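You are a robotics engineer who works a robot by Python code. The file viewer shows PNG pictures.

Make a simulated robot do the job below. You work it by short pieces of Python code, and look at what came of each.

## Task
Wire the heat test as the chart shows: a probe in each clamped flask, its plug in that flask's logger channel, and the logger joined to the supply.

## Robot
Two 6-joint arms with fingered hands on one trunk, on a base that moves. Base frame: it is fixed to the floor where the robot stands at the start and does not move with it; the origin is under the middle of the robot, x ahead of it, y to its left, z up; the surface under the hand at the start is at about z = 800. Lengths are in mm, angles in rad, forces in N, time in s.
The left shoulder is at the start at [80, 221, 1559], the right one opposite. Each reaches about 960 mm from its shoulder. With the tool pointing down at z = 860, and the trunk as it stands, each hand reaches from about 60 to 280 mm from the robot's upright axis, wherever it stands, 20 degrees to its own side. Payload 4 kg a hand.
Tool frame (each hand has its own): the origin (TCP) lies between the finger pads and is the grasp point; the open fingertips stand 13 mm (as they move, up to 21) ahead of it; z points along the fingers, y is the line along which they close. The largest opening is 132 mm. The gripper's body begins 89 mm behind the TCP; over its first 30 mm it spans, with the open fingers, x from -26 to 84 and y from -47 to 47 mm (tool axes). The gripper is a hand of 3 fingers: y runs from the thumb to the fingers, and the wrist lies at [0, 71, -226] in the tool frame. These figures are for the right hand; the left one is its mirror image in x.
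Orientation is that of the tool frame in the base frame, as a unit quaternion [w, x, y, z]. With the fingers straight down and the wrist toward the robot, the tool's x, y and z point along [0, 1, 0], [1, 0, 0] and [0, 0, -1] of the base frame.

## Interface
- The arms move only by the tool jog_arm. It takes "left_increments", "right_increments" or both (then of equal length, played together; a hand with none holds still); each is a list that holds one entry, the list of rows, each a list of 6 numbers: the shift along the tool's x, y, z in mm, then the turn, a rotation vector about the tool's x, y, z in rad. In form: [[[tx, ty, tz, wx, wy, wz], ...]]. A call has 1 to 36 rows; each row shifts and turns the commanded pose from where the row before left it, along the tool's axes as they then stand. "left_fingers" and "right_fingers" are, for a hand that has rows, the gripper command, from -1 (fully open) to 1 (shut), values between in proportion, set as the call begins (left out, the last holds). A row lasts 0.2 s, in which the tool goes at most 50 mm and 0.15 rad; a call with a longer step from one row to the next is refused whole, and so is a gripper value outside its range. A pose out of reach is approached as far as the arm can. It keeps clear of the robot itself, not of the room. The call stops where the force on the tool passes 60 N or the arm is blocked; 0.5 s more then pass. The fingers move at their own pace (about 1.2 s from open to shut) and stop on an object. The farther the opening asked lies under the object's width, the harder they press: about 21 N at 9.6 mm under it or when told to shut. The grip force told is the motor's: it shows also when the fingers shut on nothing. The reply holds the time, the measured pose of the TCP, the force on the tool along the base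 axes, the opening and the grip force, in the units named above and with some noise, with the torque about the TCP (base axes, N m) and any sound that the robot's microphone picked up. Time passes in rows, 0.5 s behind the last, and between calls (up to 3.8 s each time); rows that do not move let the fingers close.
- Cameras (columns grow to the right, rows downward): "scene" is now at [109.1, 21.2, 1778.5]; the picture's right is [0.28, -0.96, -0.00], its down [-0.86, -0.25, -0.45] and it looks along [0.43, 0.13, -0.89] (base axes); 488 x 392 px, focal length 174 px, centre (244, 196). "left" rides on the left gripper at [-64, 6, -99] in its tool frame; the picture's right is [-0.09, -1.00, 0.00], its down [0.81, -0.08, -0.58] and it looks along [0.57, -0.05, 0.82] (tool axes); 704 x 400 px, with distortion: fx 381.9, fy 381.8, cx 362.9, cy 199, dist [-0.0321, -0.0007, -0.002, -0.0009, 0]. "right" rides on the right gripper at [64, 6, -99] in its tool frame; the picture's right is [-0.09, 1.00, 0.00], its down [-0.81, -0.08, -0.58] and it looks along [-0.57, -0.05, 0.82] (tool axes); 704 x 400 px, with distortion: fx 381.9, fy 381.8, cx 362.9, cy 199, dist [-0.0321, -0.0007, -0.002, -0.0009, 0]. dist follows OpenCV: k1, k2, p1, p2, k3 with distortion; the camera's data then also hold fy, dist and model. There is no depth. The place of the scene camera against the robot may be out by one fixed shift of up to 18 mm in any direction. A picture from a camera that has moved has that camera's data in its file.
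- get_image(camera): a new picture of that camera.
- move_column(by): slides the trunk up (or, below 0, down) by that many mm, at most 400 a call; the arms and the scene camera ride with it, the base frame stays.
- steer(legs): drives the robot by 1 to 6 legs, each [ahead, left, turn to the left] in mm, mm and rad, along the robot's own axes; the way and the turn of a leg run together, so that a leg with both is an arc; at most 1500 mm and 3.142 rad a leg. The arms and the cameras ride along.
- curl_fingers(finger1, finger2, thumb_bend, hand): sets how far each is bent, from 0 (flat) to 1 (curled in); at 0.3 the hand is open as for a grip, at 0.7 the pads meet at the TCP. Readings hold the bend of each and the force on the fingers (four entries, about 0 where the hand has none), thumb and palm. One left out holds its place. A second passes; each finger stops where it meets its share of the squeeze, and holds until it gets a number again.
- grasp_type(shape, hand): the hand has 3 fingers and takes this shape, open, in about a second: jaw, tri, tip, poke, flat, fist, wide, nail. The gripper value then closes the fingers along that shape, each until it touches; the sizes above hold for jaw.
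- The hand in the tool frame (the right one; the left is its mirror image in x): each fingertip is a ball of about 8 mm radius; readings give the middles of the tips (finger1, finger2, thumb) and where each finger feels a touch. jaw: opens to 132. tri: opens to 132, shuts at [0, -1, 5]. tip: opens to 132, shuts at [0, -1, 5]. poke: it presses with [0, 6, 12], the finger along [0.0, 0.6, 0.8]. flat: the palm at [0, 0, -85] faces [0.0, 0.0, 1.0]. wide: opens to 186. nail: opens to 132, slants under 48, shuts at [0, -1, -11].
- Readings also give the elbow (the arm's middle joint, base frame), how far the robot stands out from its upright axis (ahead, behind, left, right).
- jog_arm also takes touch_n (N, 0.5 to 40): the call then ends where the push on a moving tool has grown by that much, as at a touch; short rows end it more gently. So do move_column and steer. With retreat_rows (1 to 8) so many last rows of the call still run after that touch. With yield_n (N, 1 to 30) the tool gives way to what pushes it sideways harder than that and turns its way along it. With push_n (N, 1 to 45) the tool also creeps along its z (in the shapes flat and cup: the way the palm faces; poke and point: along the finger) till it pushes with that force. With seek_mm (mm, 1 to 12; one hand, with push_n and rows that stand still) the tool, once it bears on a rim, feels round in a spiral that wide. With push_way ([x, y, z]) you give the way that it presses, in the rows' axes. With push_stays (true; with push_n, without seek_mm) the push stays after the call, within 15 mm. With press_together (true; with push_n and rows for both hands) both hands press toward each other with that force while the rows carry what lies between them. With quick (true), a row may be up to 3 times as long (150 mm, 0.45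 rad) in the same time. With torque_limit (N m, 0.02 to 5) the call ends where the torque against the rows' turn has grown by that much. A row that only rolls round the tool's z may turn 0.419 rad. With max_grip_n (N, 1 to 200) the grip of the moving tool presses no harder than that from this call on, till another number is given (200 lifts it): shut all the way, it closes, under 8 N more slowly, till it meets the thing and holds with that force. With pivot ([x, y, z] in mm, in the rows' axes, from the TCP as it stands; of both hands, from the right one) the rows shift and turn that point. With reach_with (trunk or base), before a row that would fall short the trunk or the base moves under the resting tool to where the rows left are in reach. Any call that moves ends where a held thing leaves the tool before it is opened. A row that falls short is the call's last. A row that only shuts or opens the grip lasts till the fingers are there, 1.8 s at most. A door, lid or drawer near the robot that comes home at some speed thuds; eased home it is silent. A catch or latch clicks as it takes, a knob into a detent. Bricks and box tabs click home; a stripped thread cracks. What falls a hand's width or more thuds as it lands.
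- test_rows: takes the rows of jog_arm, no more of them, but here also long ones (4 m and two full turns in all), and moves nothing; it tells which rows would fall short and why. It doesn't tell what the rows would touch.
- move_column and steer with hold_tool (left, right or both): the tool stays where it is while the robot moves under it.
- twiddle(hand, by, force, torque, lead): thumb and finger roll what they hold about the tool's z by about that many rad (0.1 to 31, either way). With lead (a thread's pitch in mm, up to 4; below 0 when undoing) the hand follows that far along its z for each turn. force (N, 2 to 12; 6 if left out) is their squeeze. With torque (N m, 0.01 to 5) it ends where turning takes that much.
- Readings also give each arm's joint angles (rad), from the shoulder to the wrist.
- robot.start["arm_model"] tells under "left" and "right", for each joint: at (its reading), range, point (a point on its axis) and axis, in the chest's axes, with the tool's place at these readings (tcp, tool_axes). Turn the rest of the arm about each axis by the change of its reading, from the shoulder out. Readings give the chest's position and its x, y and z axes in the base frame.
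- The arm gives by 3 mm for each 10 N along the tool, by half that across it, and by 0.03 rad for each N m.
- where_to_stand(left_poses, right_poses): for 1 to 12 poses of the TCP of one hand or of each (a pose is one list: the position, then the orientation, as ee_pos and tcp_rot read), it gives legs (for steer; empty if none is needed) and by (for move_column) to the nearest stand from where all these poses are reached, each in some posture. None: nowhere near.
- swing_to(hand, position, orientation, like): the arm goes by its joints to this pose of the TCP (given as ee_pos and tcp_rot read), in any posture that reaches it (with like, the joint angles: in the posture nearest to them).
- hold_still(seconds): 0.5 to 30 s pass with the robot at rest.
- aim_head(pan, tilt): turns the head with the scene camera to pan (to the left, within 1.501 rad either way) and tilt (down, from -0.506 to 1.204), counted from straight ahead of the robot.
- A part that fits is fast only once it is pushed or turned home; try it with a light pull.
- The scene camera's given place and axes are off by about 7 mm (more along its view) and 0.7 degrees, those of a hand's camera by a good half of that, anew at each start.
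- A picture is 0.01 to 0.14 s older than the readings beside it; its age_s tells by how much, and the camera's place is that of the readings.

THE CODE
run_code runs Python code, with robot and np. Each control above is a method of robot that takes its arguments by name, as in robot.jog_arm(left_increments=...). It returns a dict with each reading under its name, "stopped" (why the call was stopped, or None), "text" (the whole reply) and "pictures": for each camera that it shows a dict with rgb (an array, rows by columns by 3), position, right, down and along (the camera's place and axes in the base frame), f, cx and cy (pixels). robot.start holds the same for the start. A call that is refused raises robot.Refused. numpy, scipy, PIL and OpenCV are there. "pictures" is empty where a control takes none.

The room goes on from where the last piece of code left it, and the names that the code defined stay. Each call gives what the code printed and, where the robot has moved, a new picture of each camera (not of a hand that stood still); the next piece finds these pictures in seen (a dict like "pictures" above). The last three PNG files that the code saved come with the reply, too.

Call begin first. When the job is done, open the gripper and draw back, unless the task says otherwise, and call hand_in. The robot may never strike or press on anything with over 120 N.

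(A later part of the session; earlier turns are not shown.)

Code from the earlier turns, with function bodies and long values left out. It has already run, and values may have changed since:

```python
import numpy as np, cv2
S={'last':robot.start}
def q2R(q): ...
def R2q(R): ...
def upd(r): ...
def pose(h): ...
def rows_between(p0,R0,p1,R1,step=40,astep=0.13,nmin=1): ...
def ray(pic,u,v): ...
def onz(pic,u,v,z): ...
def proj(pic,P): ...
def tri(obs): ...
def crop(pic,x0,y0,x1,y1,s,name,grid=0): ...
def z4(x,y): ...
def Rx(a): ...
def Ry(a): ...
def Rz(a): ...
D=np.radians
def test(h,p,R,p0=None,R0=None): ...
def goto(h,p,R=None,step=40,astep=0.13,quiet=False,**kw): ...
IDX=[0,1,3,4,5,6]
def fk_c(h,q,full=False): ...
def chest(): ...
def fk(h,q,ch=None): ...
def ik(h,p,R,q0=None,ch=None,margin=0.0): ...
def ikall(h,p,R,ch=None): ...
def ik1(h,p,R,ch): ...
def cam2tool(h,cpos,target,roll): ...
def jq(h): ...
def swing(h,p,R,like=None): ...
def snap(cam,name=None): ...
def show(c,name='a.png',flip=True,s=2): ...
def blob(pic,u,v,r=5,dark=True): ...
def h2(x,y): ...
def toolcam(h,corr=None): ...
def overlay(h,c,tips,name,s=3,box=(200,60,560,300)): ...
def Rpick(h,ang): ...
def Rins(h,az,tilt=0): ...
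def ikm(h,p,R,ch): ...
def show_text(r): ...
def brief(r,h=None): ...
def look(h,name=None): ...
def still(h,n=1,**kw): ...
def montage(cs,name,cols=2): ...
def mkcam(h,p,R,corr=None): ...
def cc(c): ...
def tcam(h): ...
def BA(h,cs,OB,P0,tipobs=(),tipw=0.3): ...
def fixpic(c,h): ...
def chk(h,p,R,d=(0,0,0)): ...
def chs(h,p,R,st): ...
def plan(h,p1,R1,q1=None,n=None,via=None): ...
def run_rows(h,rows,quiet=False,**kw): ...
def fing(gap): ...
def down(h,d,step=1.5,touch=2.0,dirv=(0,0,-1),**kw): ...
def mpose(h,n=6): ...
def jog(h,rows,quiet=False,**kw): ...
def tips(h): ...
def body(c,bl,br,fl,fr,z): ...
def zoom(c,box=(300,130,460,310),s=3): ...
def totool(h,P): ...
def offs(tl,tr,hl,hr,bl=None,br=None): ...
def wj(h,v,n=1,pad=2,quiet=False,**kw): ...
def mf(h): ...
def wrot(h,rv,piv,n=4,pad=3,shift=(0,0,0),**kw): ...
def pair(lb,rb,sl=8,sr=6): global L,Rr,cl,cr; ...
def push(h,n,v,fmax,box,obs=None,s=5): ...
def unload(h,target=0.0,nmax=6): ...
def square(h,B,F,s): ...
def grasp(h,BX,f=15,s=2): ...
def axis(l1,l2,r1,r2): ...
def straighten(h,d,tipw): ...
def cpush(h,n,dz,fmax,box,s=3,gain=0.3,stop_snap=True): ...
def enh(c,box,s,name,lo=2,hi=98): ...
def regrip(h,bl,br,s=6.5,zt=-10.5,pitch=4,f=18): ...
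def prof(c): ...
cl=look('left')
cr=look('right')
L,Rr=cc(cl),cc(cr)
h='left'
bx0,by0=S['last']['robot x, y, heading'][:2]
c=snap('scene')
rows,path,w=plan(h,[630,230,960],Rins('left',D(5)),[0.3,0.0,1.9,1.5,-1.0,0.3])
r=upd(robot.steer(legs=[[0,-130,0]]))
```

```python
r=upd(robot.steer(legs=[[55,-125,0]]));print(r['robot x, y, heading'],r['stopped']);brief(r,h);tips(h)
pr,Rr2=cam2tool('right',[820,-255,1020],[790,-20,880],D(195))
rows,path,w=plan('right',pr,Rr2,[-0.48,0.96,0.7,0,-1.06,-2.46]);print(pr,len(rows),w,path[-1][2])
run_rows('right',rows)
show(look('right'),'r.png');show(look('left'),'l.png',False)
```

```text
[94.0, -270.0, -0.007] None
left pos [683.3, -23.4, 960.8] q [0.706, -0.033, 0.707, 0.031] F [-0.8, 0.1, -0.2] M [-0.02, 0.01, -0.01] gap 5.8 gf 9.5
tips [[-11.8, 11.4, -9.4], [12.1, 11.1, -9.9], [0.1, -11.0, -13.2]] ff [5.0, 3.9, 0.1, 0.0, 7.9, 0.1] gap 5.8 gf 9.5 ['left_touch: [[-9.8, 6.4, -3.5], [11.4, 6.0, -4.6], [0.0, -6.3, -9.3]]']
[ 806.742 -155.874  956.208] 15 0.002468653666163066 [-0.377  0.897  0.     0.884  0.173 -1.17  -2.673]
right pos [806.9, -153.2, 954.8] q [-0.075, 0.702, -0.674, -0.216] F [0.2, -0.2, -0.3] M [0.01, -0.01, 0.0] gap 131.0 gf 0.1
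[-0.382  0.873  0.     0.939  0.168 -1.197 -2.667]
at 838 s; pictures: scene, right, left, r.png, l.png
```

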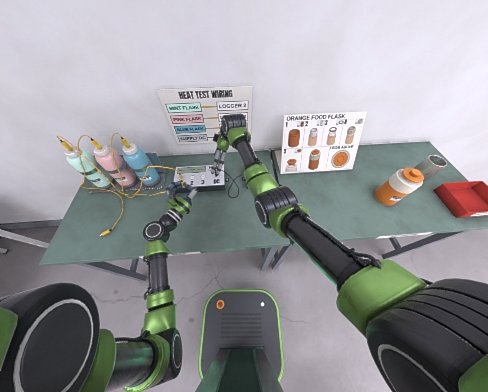

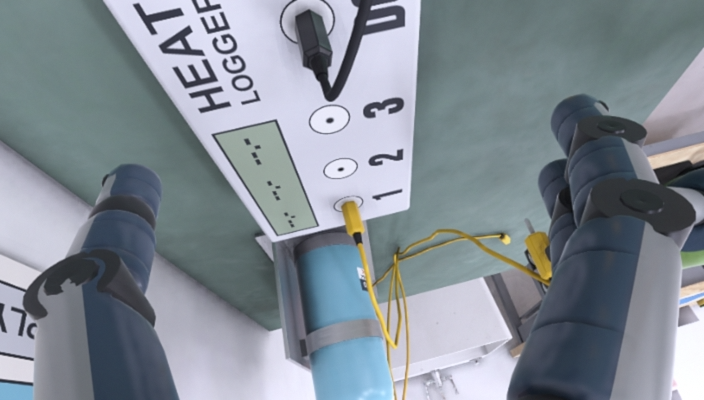

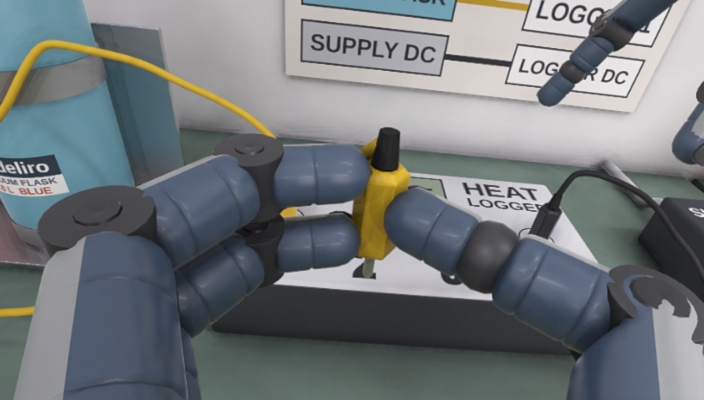

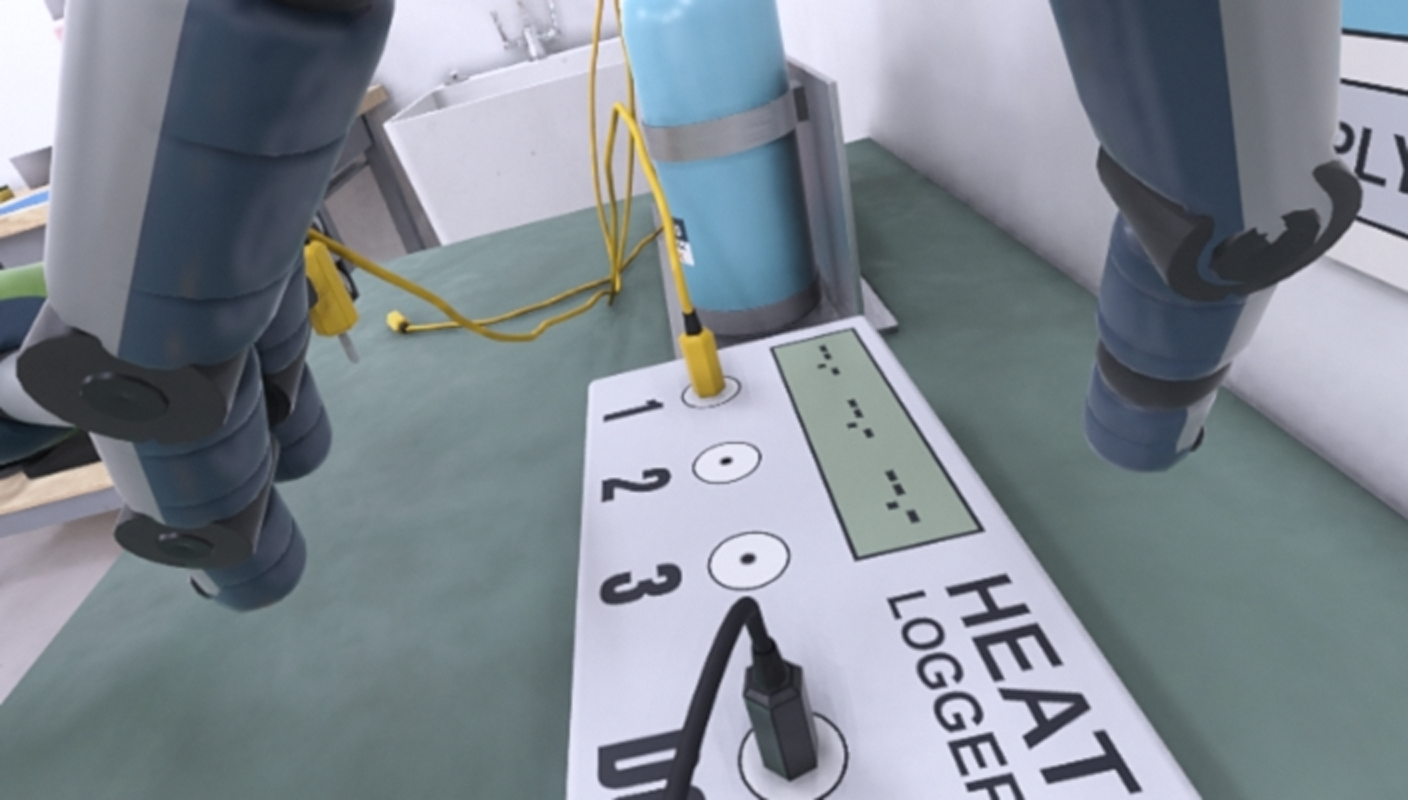

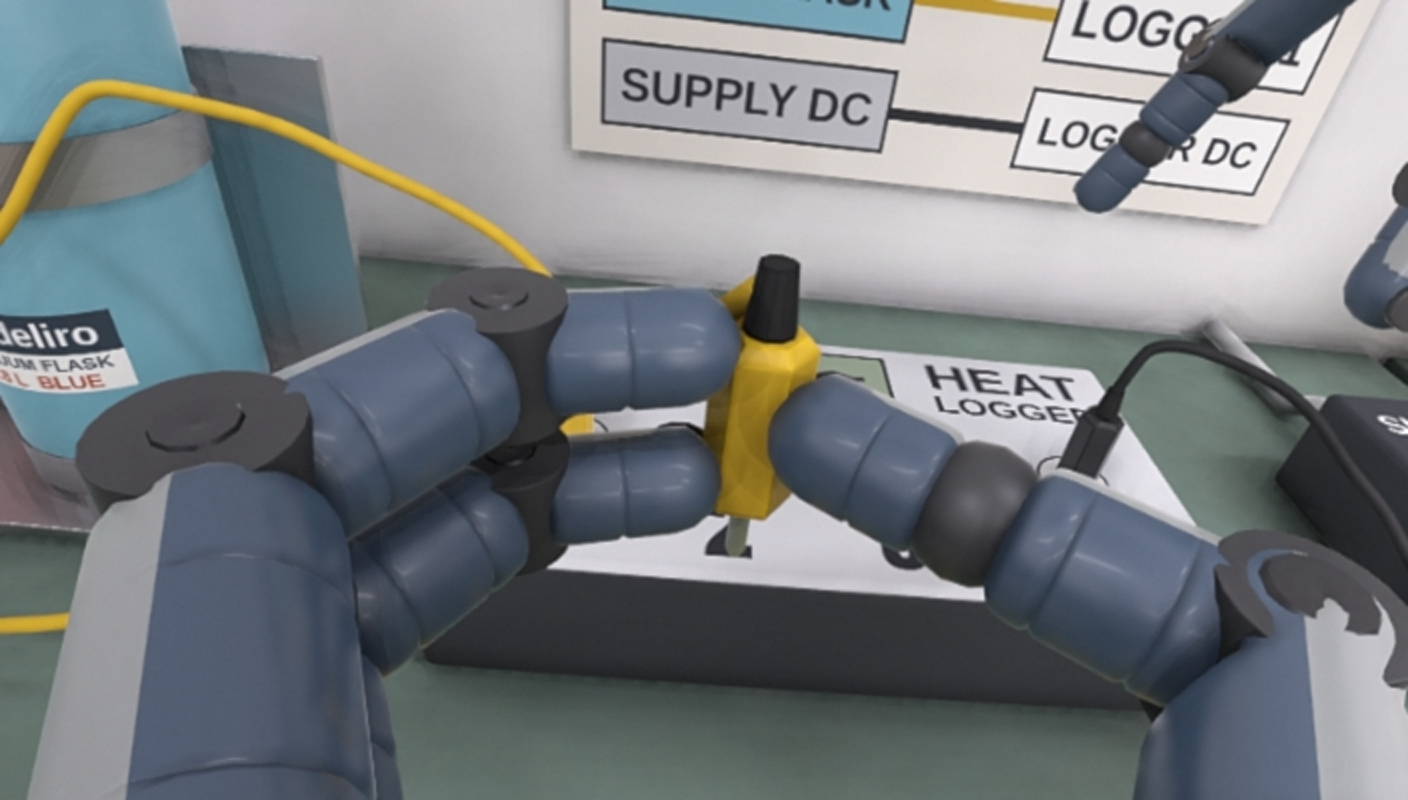

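```python
p,R=pose(h);tipT=np.array([31,0,-3.])
pt=np.array([797.5,-20.3,877])-R@tipT
goto(h,[pt[0],pt[1],945],step=20,max_grip_n=7,left_fingers=1,quiet=True)
goto(h,pt,step=12);still(h,2);tips(h);print(jq(h))
pair((330,110,430,330),(310,140,400,260),4,8)
```

```text
left pos [801.0, -20.9, 908.8] q [0.706, -0.033, 0.707, 0.031] F [-0.4, 0.0, -0.5] M [0.0, -0.01, 0.0] gap 5.8 gf 7.0
tips [[-11.8, 11.4, -9.4], [12.1, 11.1, -9.9], [0.1, -11.0, -13.2]] ff [4.3, 3.2, 0.0, 0.0, 6.5, 0.0] gap 5.8 gf 7.2 ['left_touch: [[-9.8, 6.4, -4.3], [12.4, 5.8, -4.6], [0.9, -5.4, -9.2]]']
[ 0.202  0.059  0.     1.457  1.627 -0.806 -0.079]
at 842 s; pictures: scene, left, l.png, r.png
```

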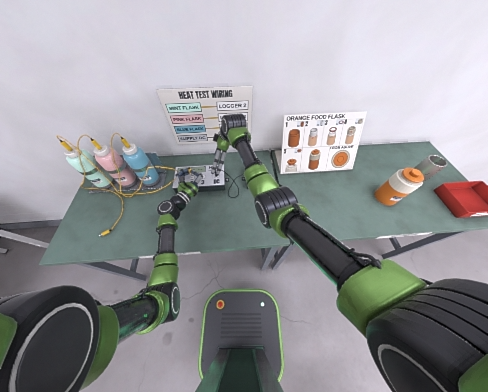

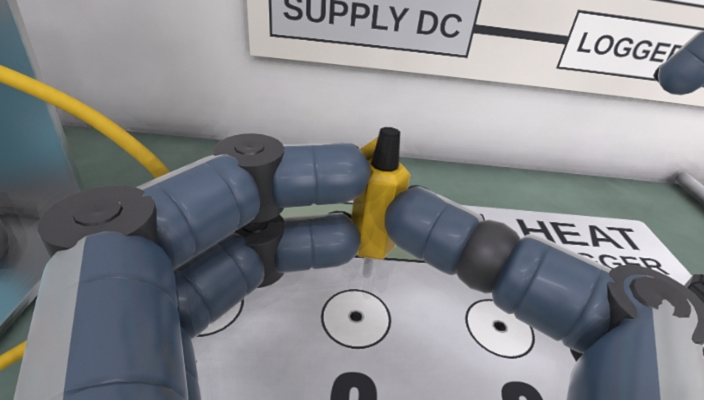

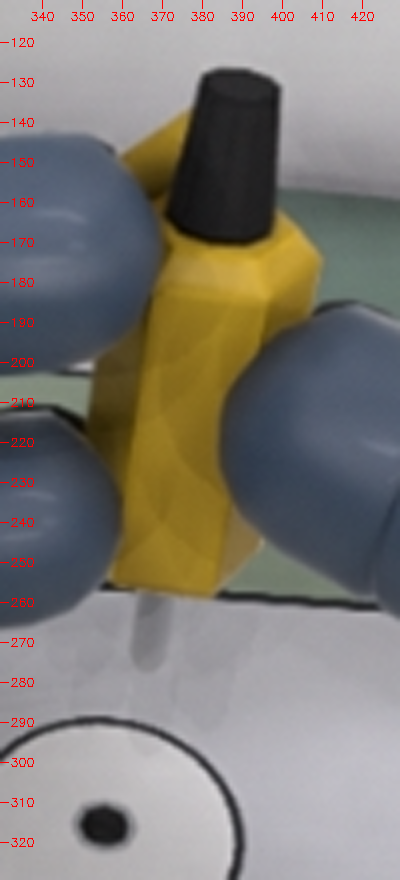

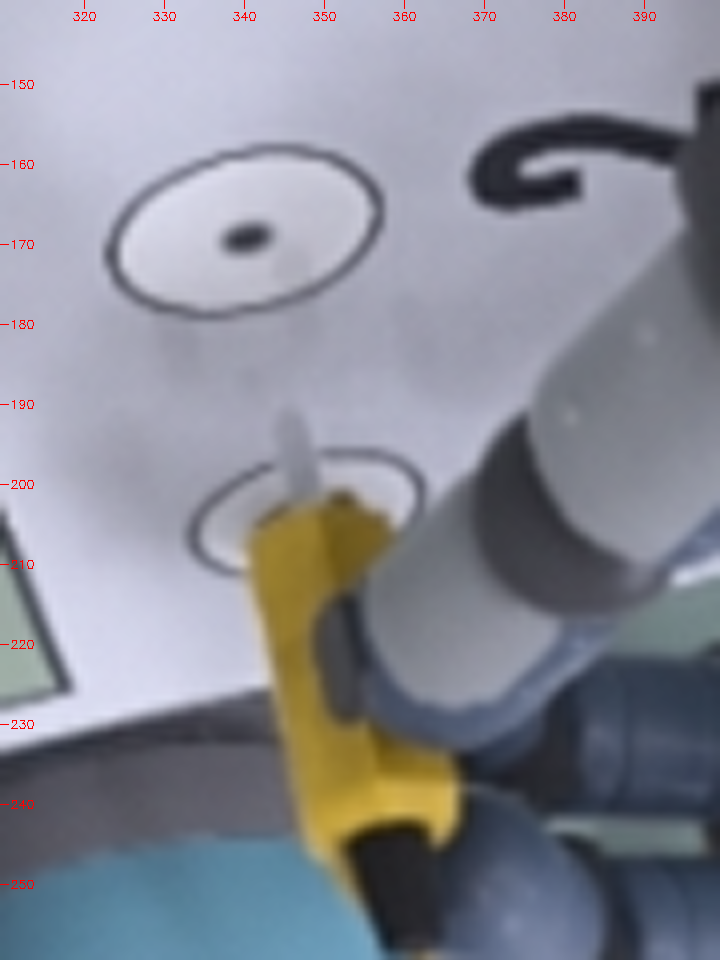

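```python
crop(cr,330,180,390,275,10,'r.png',10)
o=offs((365.8,277),(345.3,190.3),blob(cl,355.5,316,8),blob(cr,340.2,169.2,5),(389.5,131),(361,257.5))
```

```text
tip [796.  -23.2 876.2] [2.2, 2.2] hole [795.4 -21.4 855.9] [2.3, 2.3] hole-tip [ -0.6   1.8 -20.3]
axis [-0.026  0.021 -0.999] [2.1, 2.1] len 53.6
at 842 s; pictures: r.png
```

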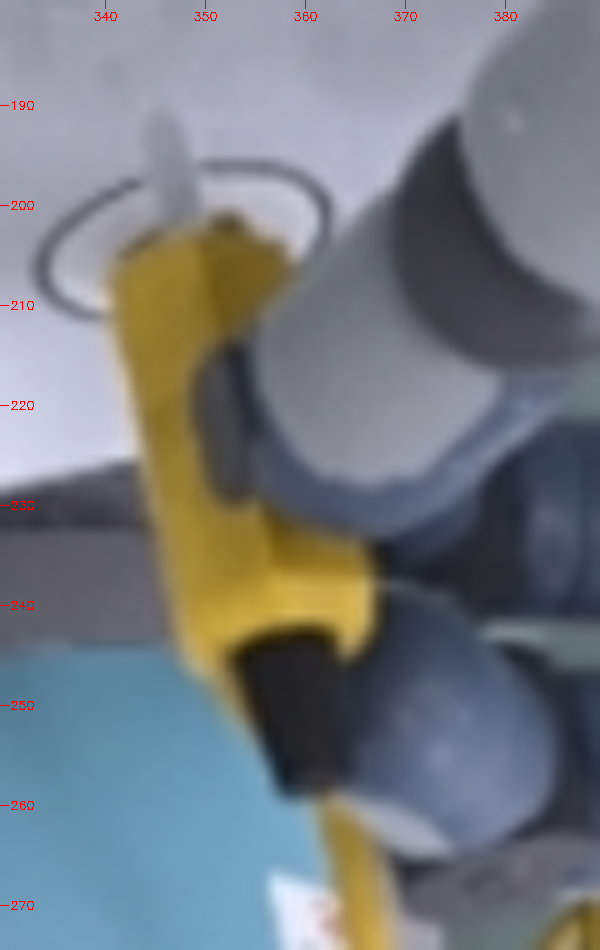

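```python
p,R=pose(h);tipT=R.T@(np.array([796,-23.2,876.2])-p);print(tipT)
wrot(h,np.cross([-0.026,0.021,-1],[0,0,-1.]),tipT,n=4,pad=2,shift=[-0.6,1.8,-16.3]);tips(h);print(mf(h))
pair((335,245,400,305),(315,150,370,200),10,10)
```

```text
[32.713 -1.757 -5.037]
tips [[-11.8, 11.4, -9.4], [12.1, 11.1, -9.9], [0.1, -11.0, -13.2]] ff [4.2, 3.2, 0.1, 0.0, 6.5, 0.0] gap 5.8 gf 7.6 ['left_touch: [[-9.9, 5.8, -4.0], [12.4, 6.7, -3.6], [-0.2, -6.6, -9.8]]']
[ 0.08 -0.11  0.04]
at 843 s; pictures: scene, left, l.png, r.png
```

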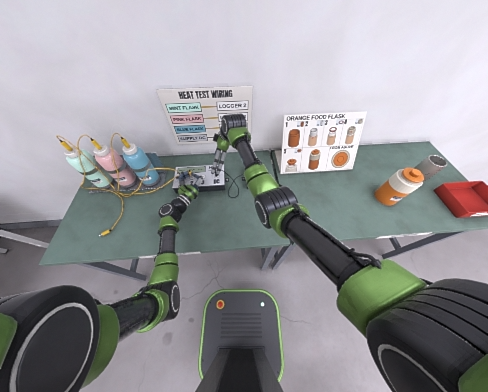

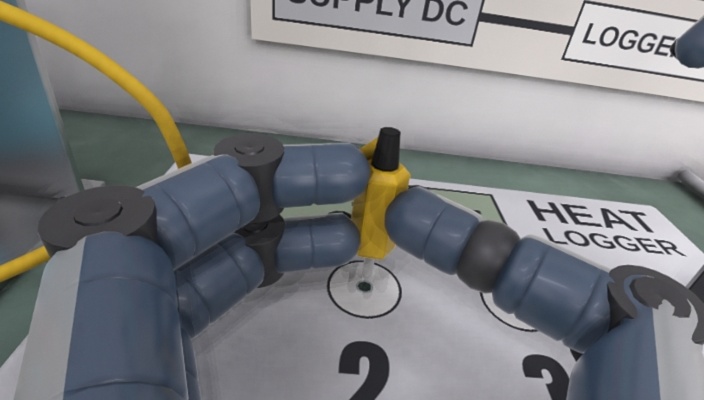

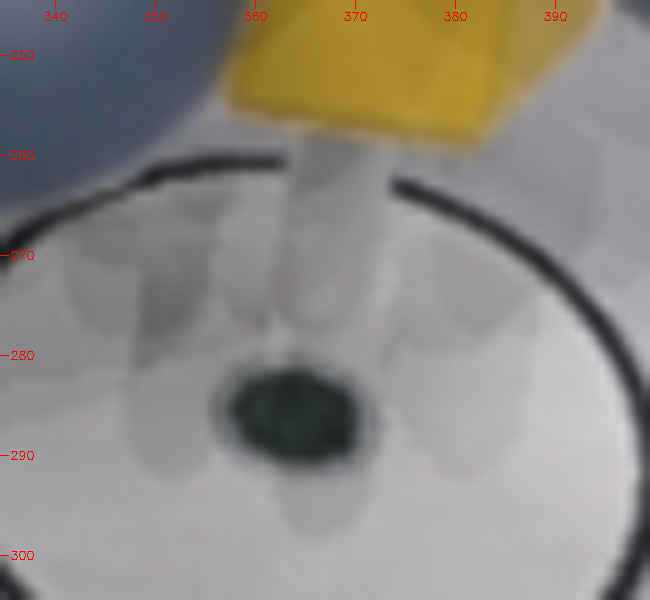

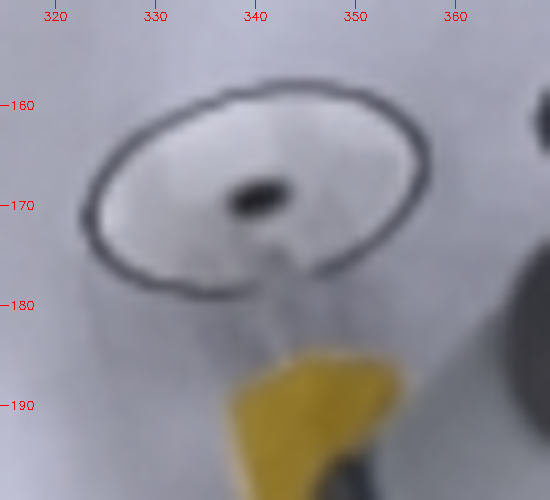

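```python
o=offs((365.8,277.3),(341.8,173.8),(364,286.2),(340.3,169.3))
wj(h,[o[0],o[1],0],1,pad=1,quiet=True);z0=pose(h)[0][2]
r=down(h,12,step=0.7,touch=2.5);still(h,3);tips(h);print(z0-pose(h)[0][2],mf(h))
pair((330,110,430,310),(315,150,385,250),4,8)
```

```text
tip [795.7 -21.5 860.3] [1.9, 1.9] hole [795.9 -21.3 855.9] [2.0, 2.0] hole-tip [ 0.2  0.2 -4.4]
left pos [799.1, -19.4, 882.9] q [0.715, -0.04, 0.698, 0.023] F [0.4, 0.3, -0.8] M [0.02, -0.03, -0.04] gap 5.8 gf 6.4
STOPPED stopped in row 15 (left hand): the force on the tool changed by as much as was asked; the commanded pose now lies on the row's line, as far along as the tool got
stopped in row 15 (left hand): the force on the tool changed by as much as was asked; the commanded pose now lies on the row's line, as far along as the tool got
tips [[-11.8, 11.4, -9.4], [12.1, 11.1, -9.9], [0.1, -11.0, -13.2]] ff [3.8, 3.2, 0.0, 0.0, 6.7, 0.0] gap 5.7 gf 6.9 ['left_touch: [[-10.7, 5.9, -4.3], [12.1, 5.9, -4.9], [0.1, -5.7, -9.5]]']
8.400000000000091 [-0.03  0.    0.06]
at 848 s; pictures: scene, left, l.png, r.png
```

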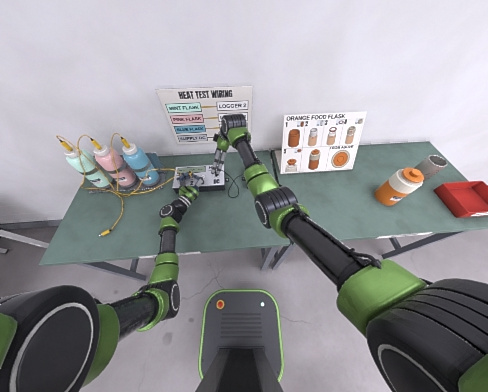

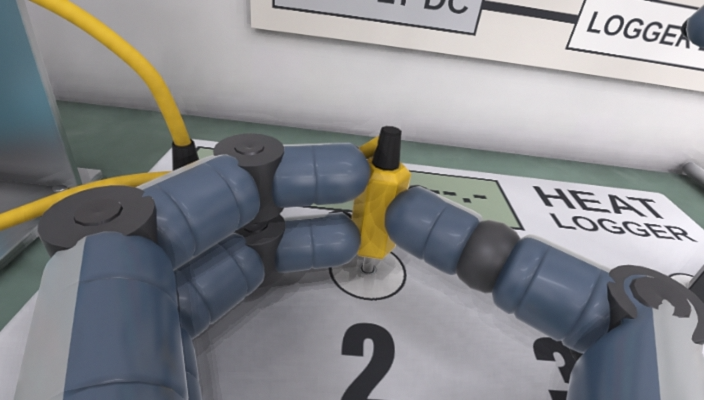

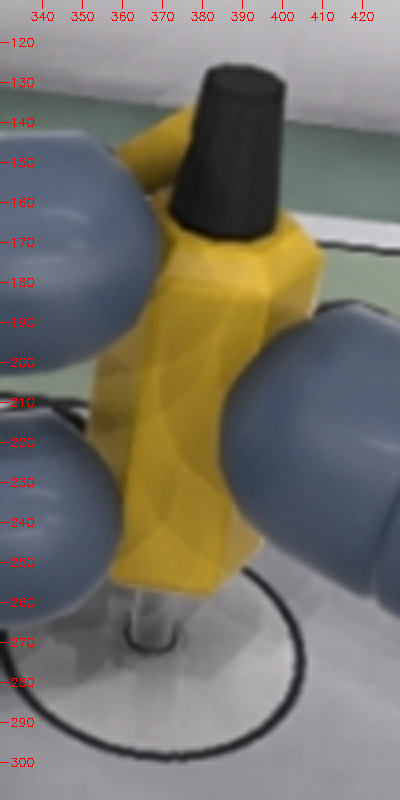

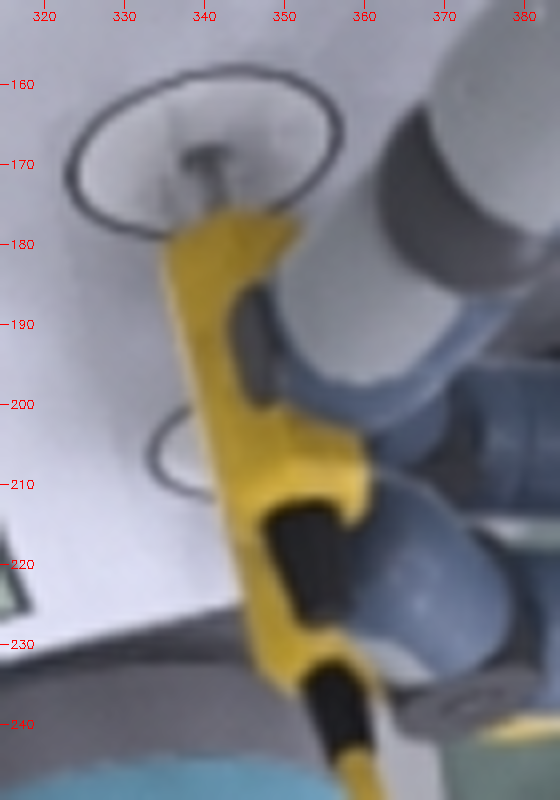

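```python
jog(h,[[0]*6]*3,left_fingers=1,max_grip_n=13);tips(h)
cpush(h,6,1.3,7.5,(320,150,385,245),s=4)
crop(look(h),330,110,430,310,4,'l.png',10)
```

```text
left pos [799.6, -18.1, 884.6] q [0.715, -0.04, 0.698, 0.022] F [-0.6, -0.7, 0.3] M [-0.02, 0.01, 0.01] gap 5.0 gf 12.9
tips [[-11.8, 11.4, -9.4], [12.1, 11.1, -9.9], [-0.9, -9.3, -13.2]] ff [5.6, 6.0, 0.0, 0.1, 10.6, 0.1] gap 5.0 gf 12.9 ['left_touch: [[-10.8, 6.7, -2.9], [10.5, 6.1, -4.0], [-1.0, -6.2, -8.0]]']
[799.5, -18.3, 884.2] [0.01 0.49 2.79] [0.03, 0.03, -0.01] [5.8, 6.1, 0.1, 0.0, 10.2, 0.1] None
[799.0, -18.8, 882.9] [-0.25  0.91  3.7 ] [0.02, -0.01, 0.01] [5.8, 6.0, 0.0, 0.1, 10.1, 0.0] None
[799.8, -19.3, 880.8] [-0.19  0.89  2.89] [0.02, 0.01, 0.01] [5.8, 6.2, 0.1, 0.1, 10.2, 0.0] None
[800.0, -18.0, 879.7] [ 0.01 -0.15  3.24] [-0.02, 0.06, -0.02] [5.8, 6.0, 0.0, 0.0, 11.4, 0.0] None
[800.0, -17.8, 879.3] [-0.07 -0.87  4.15] [-0.02, -0.01, 0.0] [5.9, 6.0, 0.0, 0.0, 11.9, 0.0] None
[800.5, -19.1, 879.0] [-0.94  0.67  5.83] [0.03, 0.06, -0.03] [5.5, 7.1, 0.0, 0.1, 11.6, 0.0] None
tips [[-11.8, 11.4, -9.4], [12.1, 11.1, -9.9], [-0.4, -10.3, -14.3]] ff [5.5, 7.1, 0.0, 0.1, 11.6, 0.0] gap 4.8 gf 13.2 ['left_touch: [[-11.2, 5.0, -3.8], [8.2, 4.4, -5.3], [-1.0, -6.3, -8.2]]']
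at 855 s; pictures: scene, left, a.png, l.png
```

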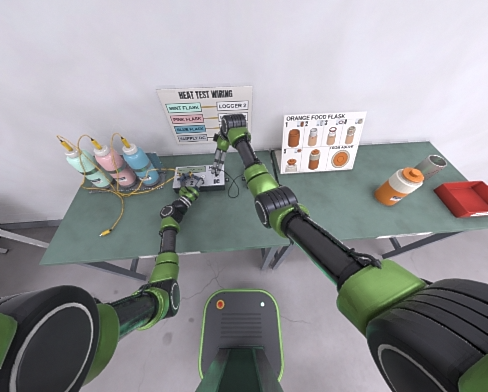

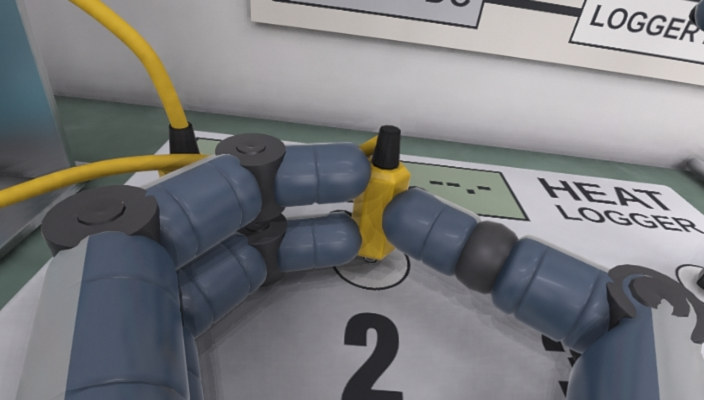

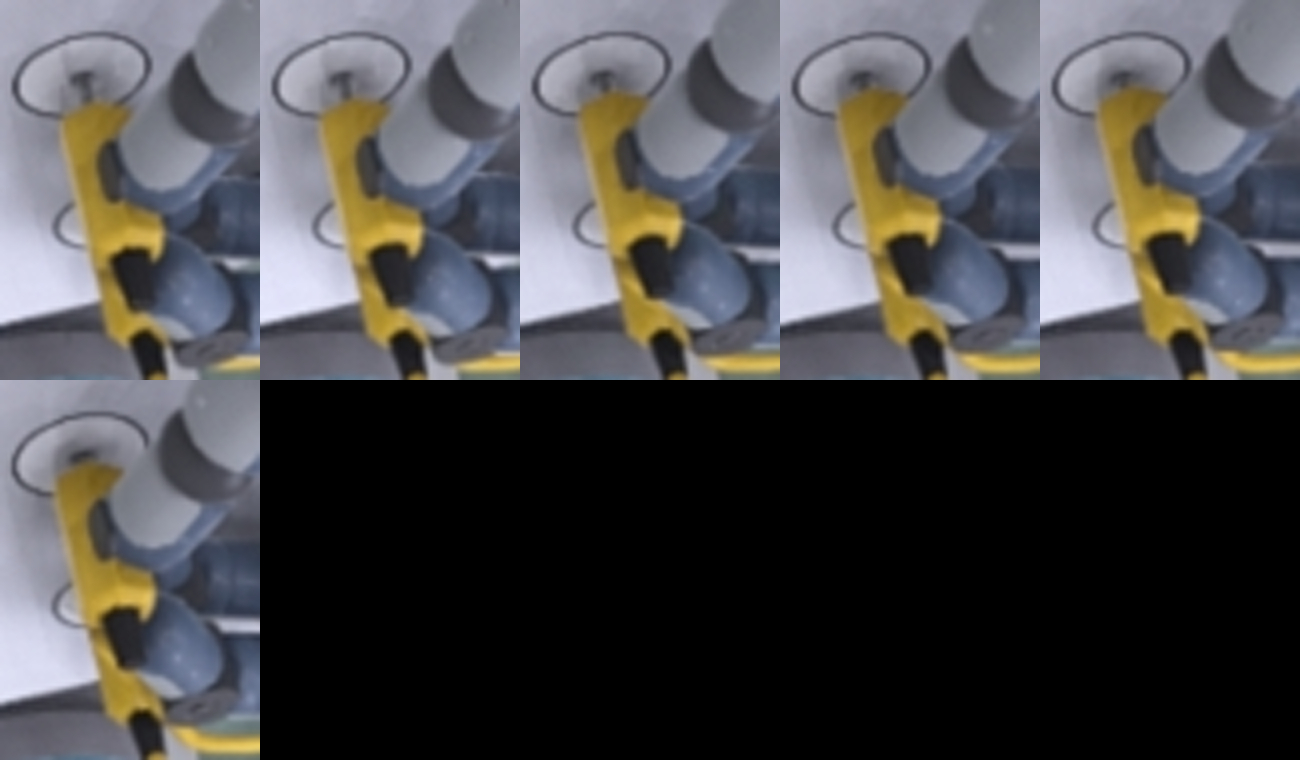

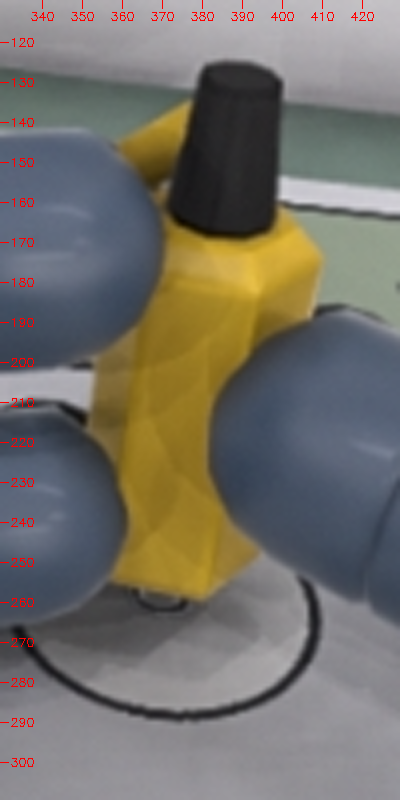

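```python
unload(h,0.5)
jog(h,[[0]*6]*4,left_fingers=fing(18),max_grip_n=200);tips(h);print(mf(h))
pair((300,100,460,310),(315,150,405,260),4,8)
```

```text
[800.4, -18.8, 879.1] [-0.44 -0.67 -0.87]
[800.3, -18.8, 879.2] [-0.4  -0.36 -0.32]
left pos [800.3, -18.9, 879.0] q [0.715, -0.041, 0.697, 0.023] F [-1.0, -0.2, -0.3] M [0.02, -0.01, -0.01] gap 18.5 gf 0.0
tips [[-12.0, 16.8, -10.6], [11.0, 17.1, -10.4], [-0.5, -17.8, -12.2]] ff [0.1, 0.3, 0.0, 0.0, 0.0, 0.1] gap 18.5 gf 0.0 []
[-0.05 -0.15  0.31]
at 859 s; pictures: scene, left, l.png, r.png
```

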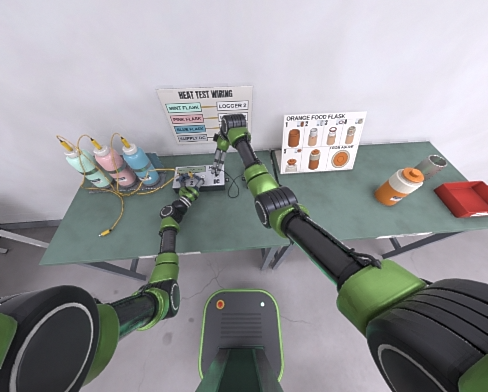

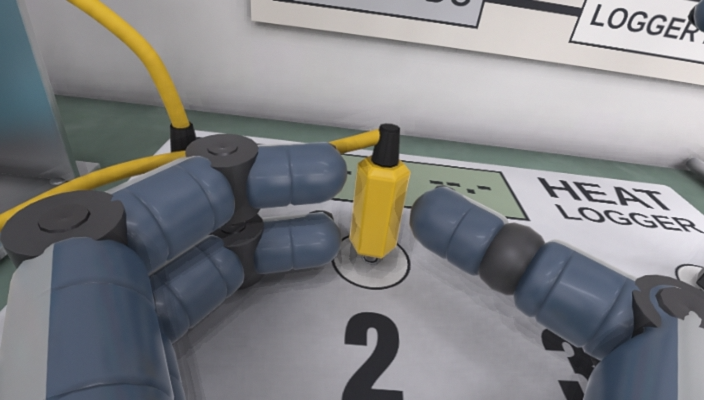

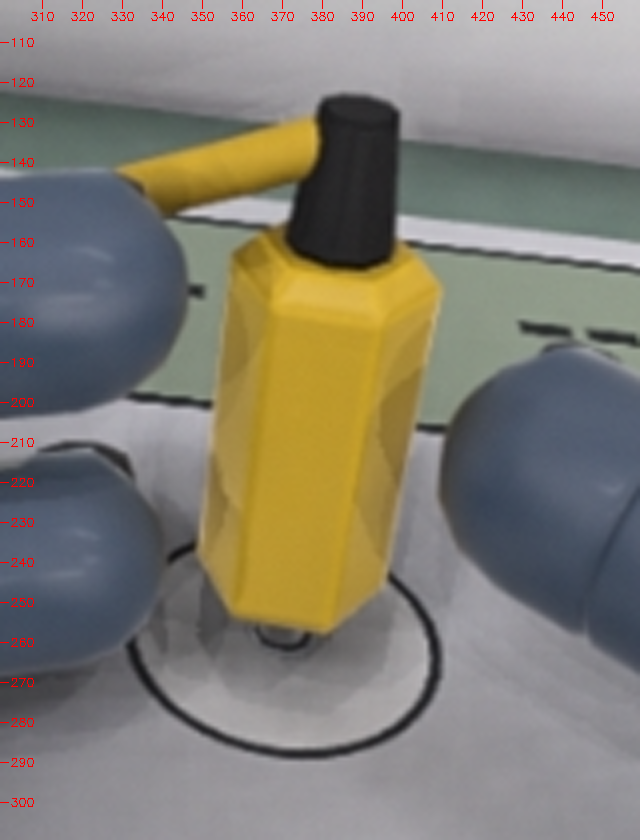

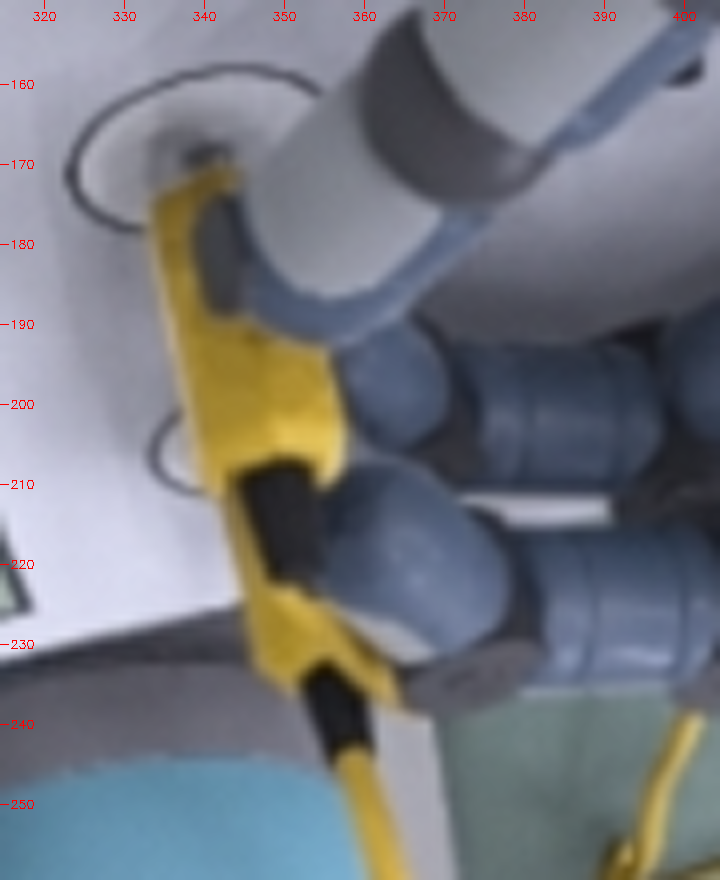

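```python
def regrip2(h,bl,br,daz=0,s=6.5,zt=-10.0,pitch=4,f=18,y0=0.0):
    b,e=tri([(L,*bl),(Rr,*br)]);edge=b-[0,0,11.8]
    pic=cl if h=='left' else cr
    # put the point on the own camera's ray
    own=L if h=='left' else Rr;o_,d_=ray(own,*(bl if h=='left' else br));edge=o_+d_*((b-o_)@d_)-[0,0,11.8]
    p,R=pic['p'],pic['R'];T=R.T@(edge-p);print('boot top',b,e,'back edge in tool',T)
    if daz: wrot(h,[0,0,D(daz)],T,n=5,pad=0)
    p,R=pose(h);want=np.array([-s if h=='left' else s,y0,zt]);sh=R@(T-want);print('shift',sh)
    wj(h,[0,0,sh[2]],1,pad=0,quiet=True)
    wrot(h,np.cross([0,0,1.],R[:,2])*D(pitch),[0,0,zt],shift=[sh[0],sh[1],0]);print(mf(h),jq(h))
regrip2(h,(389.3,127),(350.5,221.5),daz=17,s=6.5,pitch=2)
pair((300,100,460,310),(315,150,405,260),4,8)
```

```text
boot top [799.2 -20.6 899.2] [1.8, 1.8] back edge in tool [-8.797 -1.307 -1.077]
shift [8.688 2.158 2.541]
[-1.08  0.    0.09] [ 0.04   0.063  0.     1.368  1.974 -0.38  -0.401]
at 863 s; pictures: scene, left, l.png, r.png
```

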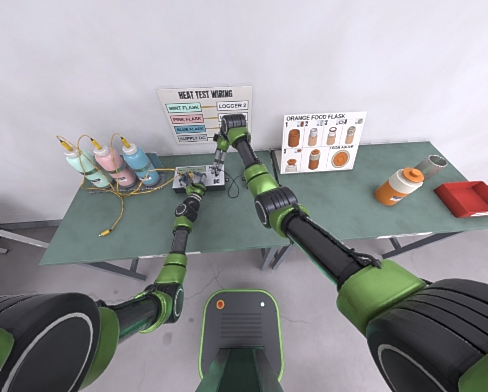

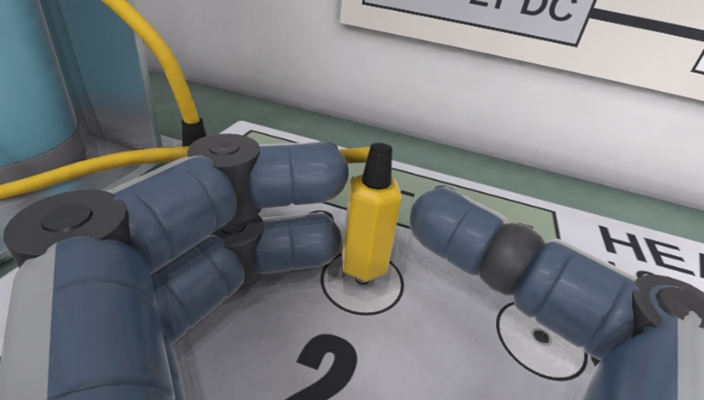

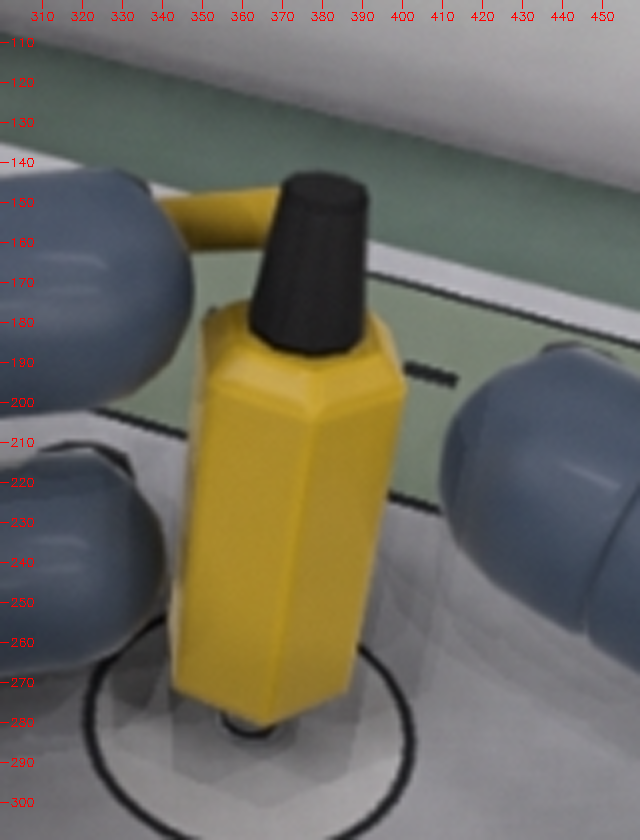

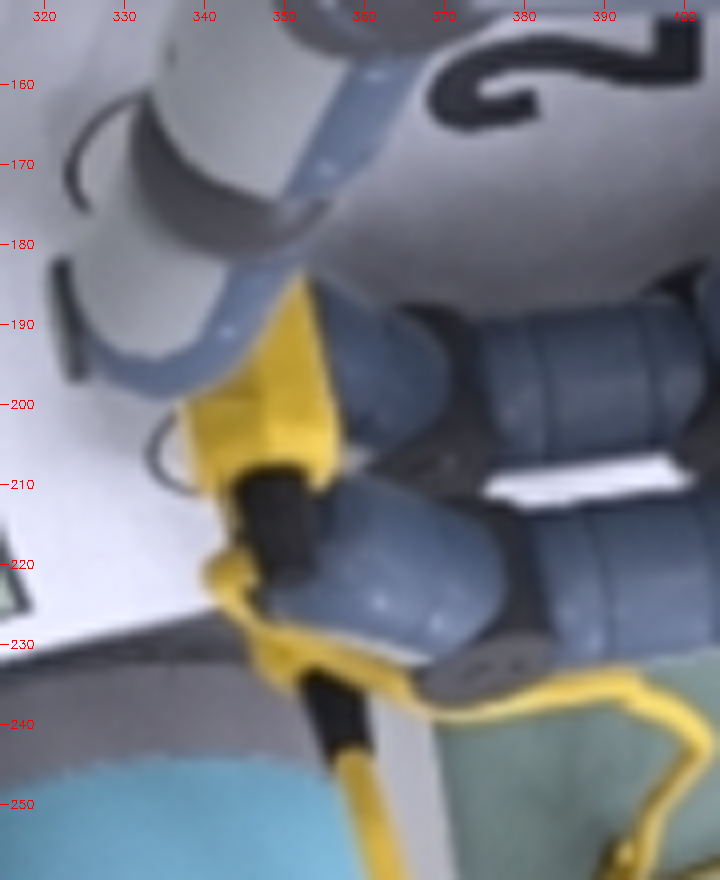

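```python
jog(h,[[0,1.0,0,0,0,0]]+[[0]*6]*5,max_grip_n=18,left_fingers=1);tips(h);print(mf(h))
ims=[]
for i in range(14):
    f=mf(h);lat=np.clip(np.where(np.abs(f[:2])>0.8,f[:2]*0.3,0),-1,1)
    r=wj(h,[lat[0],lat[1],-1.3],2,pad=3,quiet=True);print(r[h+'_ee_pos'],mf(h),r[h+'_finger forces'],r['stopped']);show_text(r)
    ims.append(zoom(look(h),(320,130,430,320),2))
    if np.linalg.norm(mf(h))>14.5 or r['stopped'] or 'snap' in r['text']: break
tips(h);montage(ims,'a.png',min(7,len(ims)))
```

```text
left pos [807.5, -14.4, 880.0] q [0.694, -0.145, 0.694, 0.125] F [0.0, 0.0, -0.1] M [-0.03, -0.01, 0.0] gap 9.3 gf 18.0
tips [[-12.6, 12.0, -11.1], [12.0, 11.8, -10.2], [-1.1, -11.2, -12.9]] ff [7.5, 8.1, 0.1, 0.0, 16.7, 0.0] gap 9.3 gf 18.0 ['left_touch: [[-10.6, 7.6, -10.9], [12.0, 7.0, -11.4], [0.0, -5.9, -13.6]]']
[-0.12 -0.23  0.38]
[807.6, -14.3, 879.8] [-0.01 -0.66  3.19] [7.7, 7.8, 0.0, 0.0, 17.1, 0.0] None
[807.9, -14.6, 879.6] [0.07 0.43 4.66] [7.8, 8.8, 0.1, 0.0, 16.8, 0.0] None
[808.9, -15.5, 878.7] [-0.83  0.8   6.74] [7.7, 9.5, 0.1, 0.0, 16.7, 0.0] None
[807.8, -15.1, 878.6] [ 0.39 -0.03  8.1 ] [8.1, 8.4, 0.1, 0.0, 17.3, 0.0] None
[807.0, -15.1, 877.3] [1.07 0.03 9.54] [8.0, 8.3, 0.1, 0.1, 17.5, 0.0] None
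[808.9, -15.8, 877.8] [-0.59 -0.37 10.6 ] [7.7, 8.9, 0.0, 0.0, 17.3, 0.0] None
[807.4, -15.0, 876.3] [-0.36 -0.17 10.16] [7.8, 10.7, 0.0, 0.1, 17.3, 0.1] None
[807.6, -15.1, 875.8] [-0.39  0.4  11.39] [7.8, 12.7, 0.1, 0.1, 17.2, 0.1] None
heard: snap
tips [[-12.6, 12.0, -11.1], [12.0, 11.8, -10.2], [-0.8, -11.8, -13.4]] ff [7.8, 12.7, 0.1, 0.1, 17.2, 0.1] gap 9.0 gf 17.6 ['left_touch: [[-11.9, 7.7, -11.2], [12.5, 6.7, -11.0], [0.0, -6.1, -13.3]]']
at 873 s; pictures: scene, left, a.png
```

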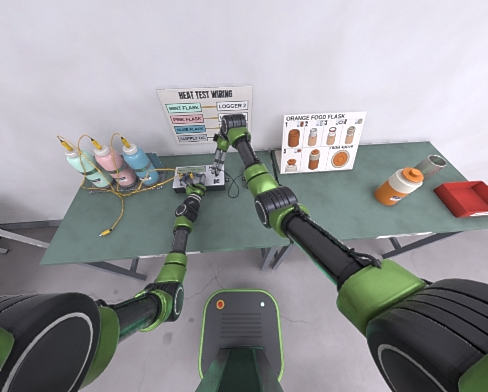

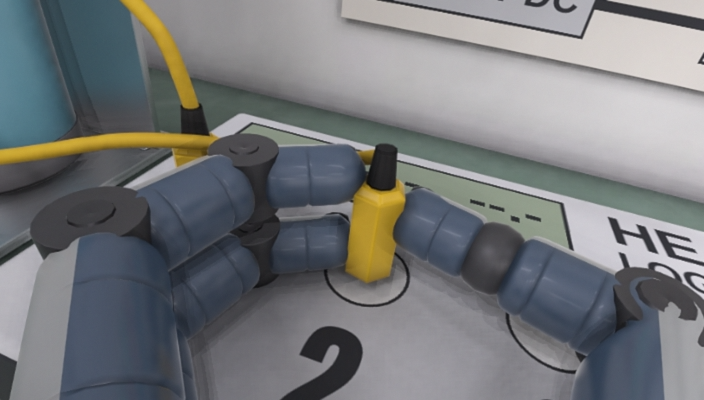

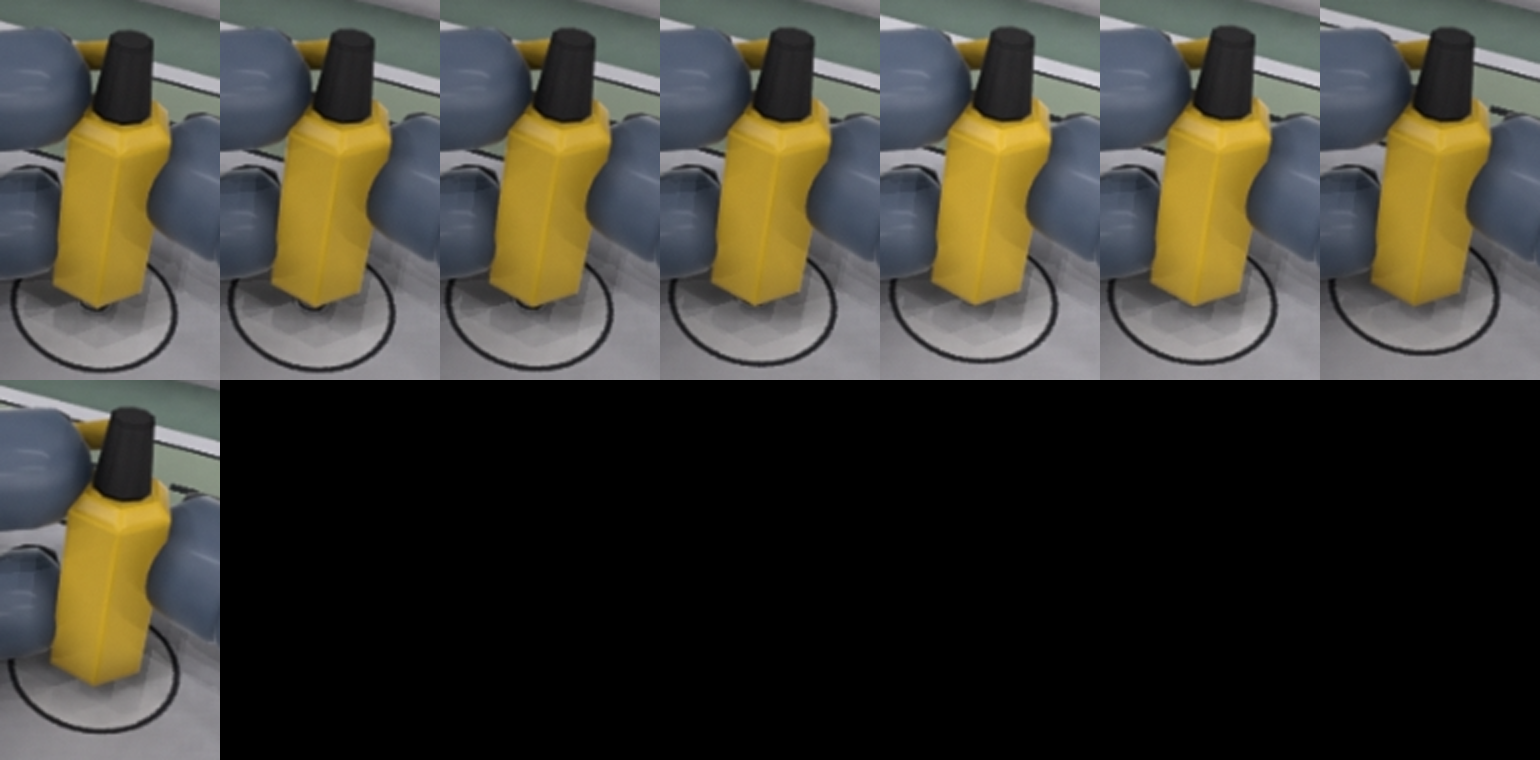

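```python
ims=[zoom(look(h),(320,130,430,320),4)]
for i in range(2):
    r=wj(h,[0,0,-1.3],2,pad=3,quiet=True);print(r[h+'_ee_pos'],mf(h),r[h+'_finger forces'],r['stopped']);show_text(r)
    ims.append(zoom(look(h),(320,130,430,320),4))
    if mf(h)[2]>16: break
unload(h,2.5)
jog(h,[[0]*6]*4,left_fingers=fing(19),max_grip_n=200);tips(h)
ims.append(zoom(look(h),(320,130,430,320),4));montage(ims,'a.png',len(ims))
wj(h,[0,0,3],1,pad=0,quiet=True)
jog(h,[[0,0,-8,0,0,0]]*3+[[0,0,-15,0,0,0]]*3+[[0]*6]*2)
show(look('right'),'r.png');show(look('left'),'l.png',False)
```

```text
[808.6, -15.7, 875.1] [-1.01  0.54 14.52] [7.9, 15.5, 0.0, 0.0, 17.1, 0.0] None
[808.6, -15.8, 874.9] [-1.28  1.07 15.72] [8.0, 16.5, 0.0, 0.0, 17.1, 0.0] None
[808.4, -15.6, 875.3] [-0.23  0.18  6.85]
[808.1, -15.5, 875.5] [ 2.   -0.56  2.46]
left pos [807.0, -14.7, 875.5] q [0.69, -0.142, 0.698, 0.128] F [0.2, -0.9, 2.0] M [0.07, 0.17, 0.01] gap 20.8 gf 0.1
tips [[-12.3, 17.8, -11.1], [11.9, 18.6, -10.2], [-0.3, -18.5, -12.5]] ff [0.1, 2.3, 0.0, 0.0, 0.1, 0.0] gap 20.8 gf 0.1 ['left_touch: [-, [19.8, 53.3, -51.6], -]']
left pos [743.2, -40.2, 878.3] q [0.692, -0.143, 0.696, 0.126] F [-0.9, 0.2, 0.2] M [0.0, -0.02, 0.03] gap 20.9 gf 0.0
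at 883 s; pictures: scene, left, a.png, r.png, l.png
```

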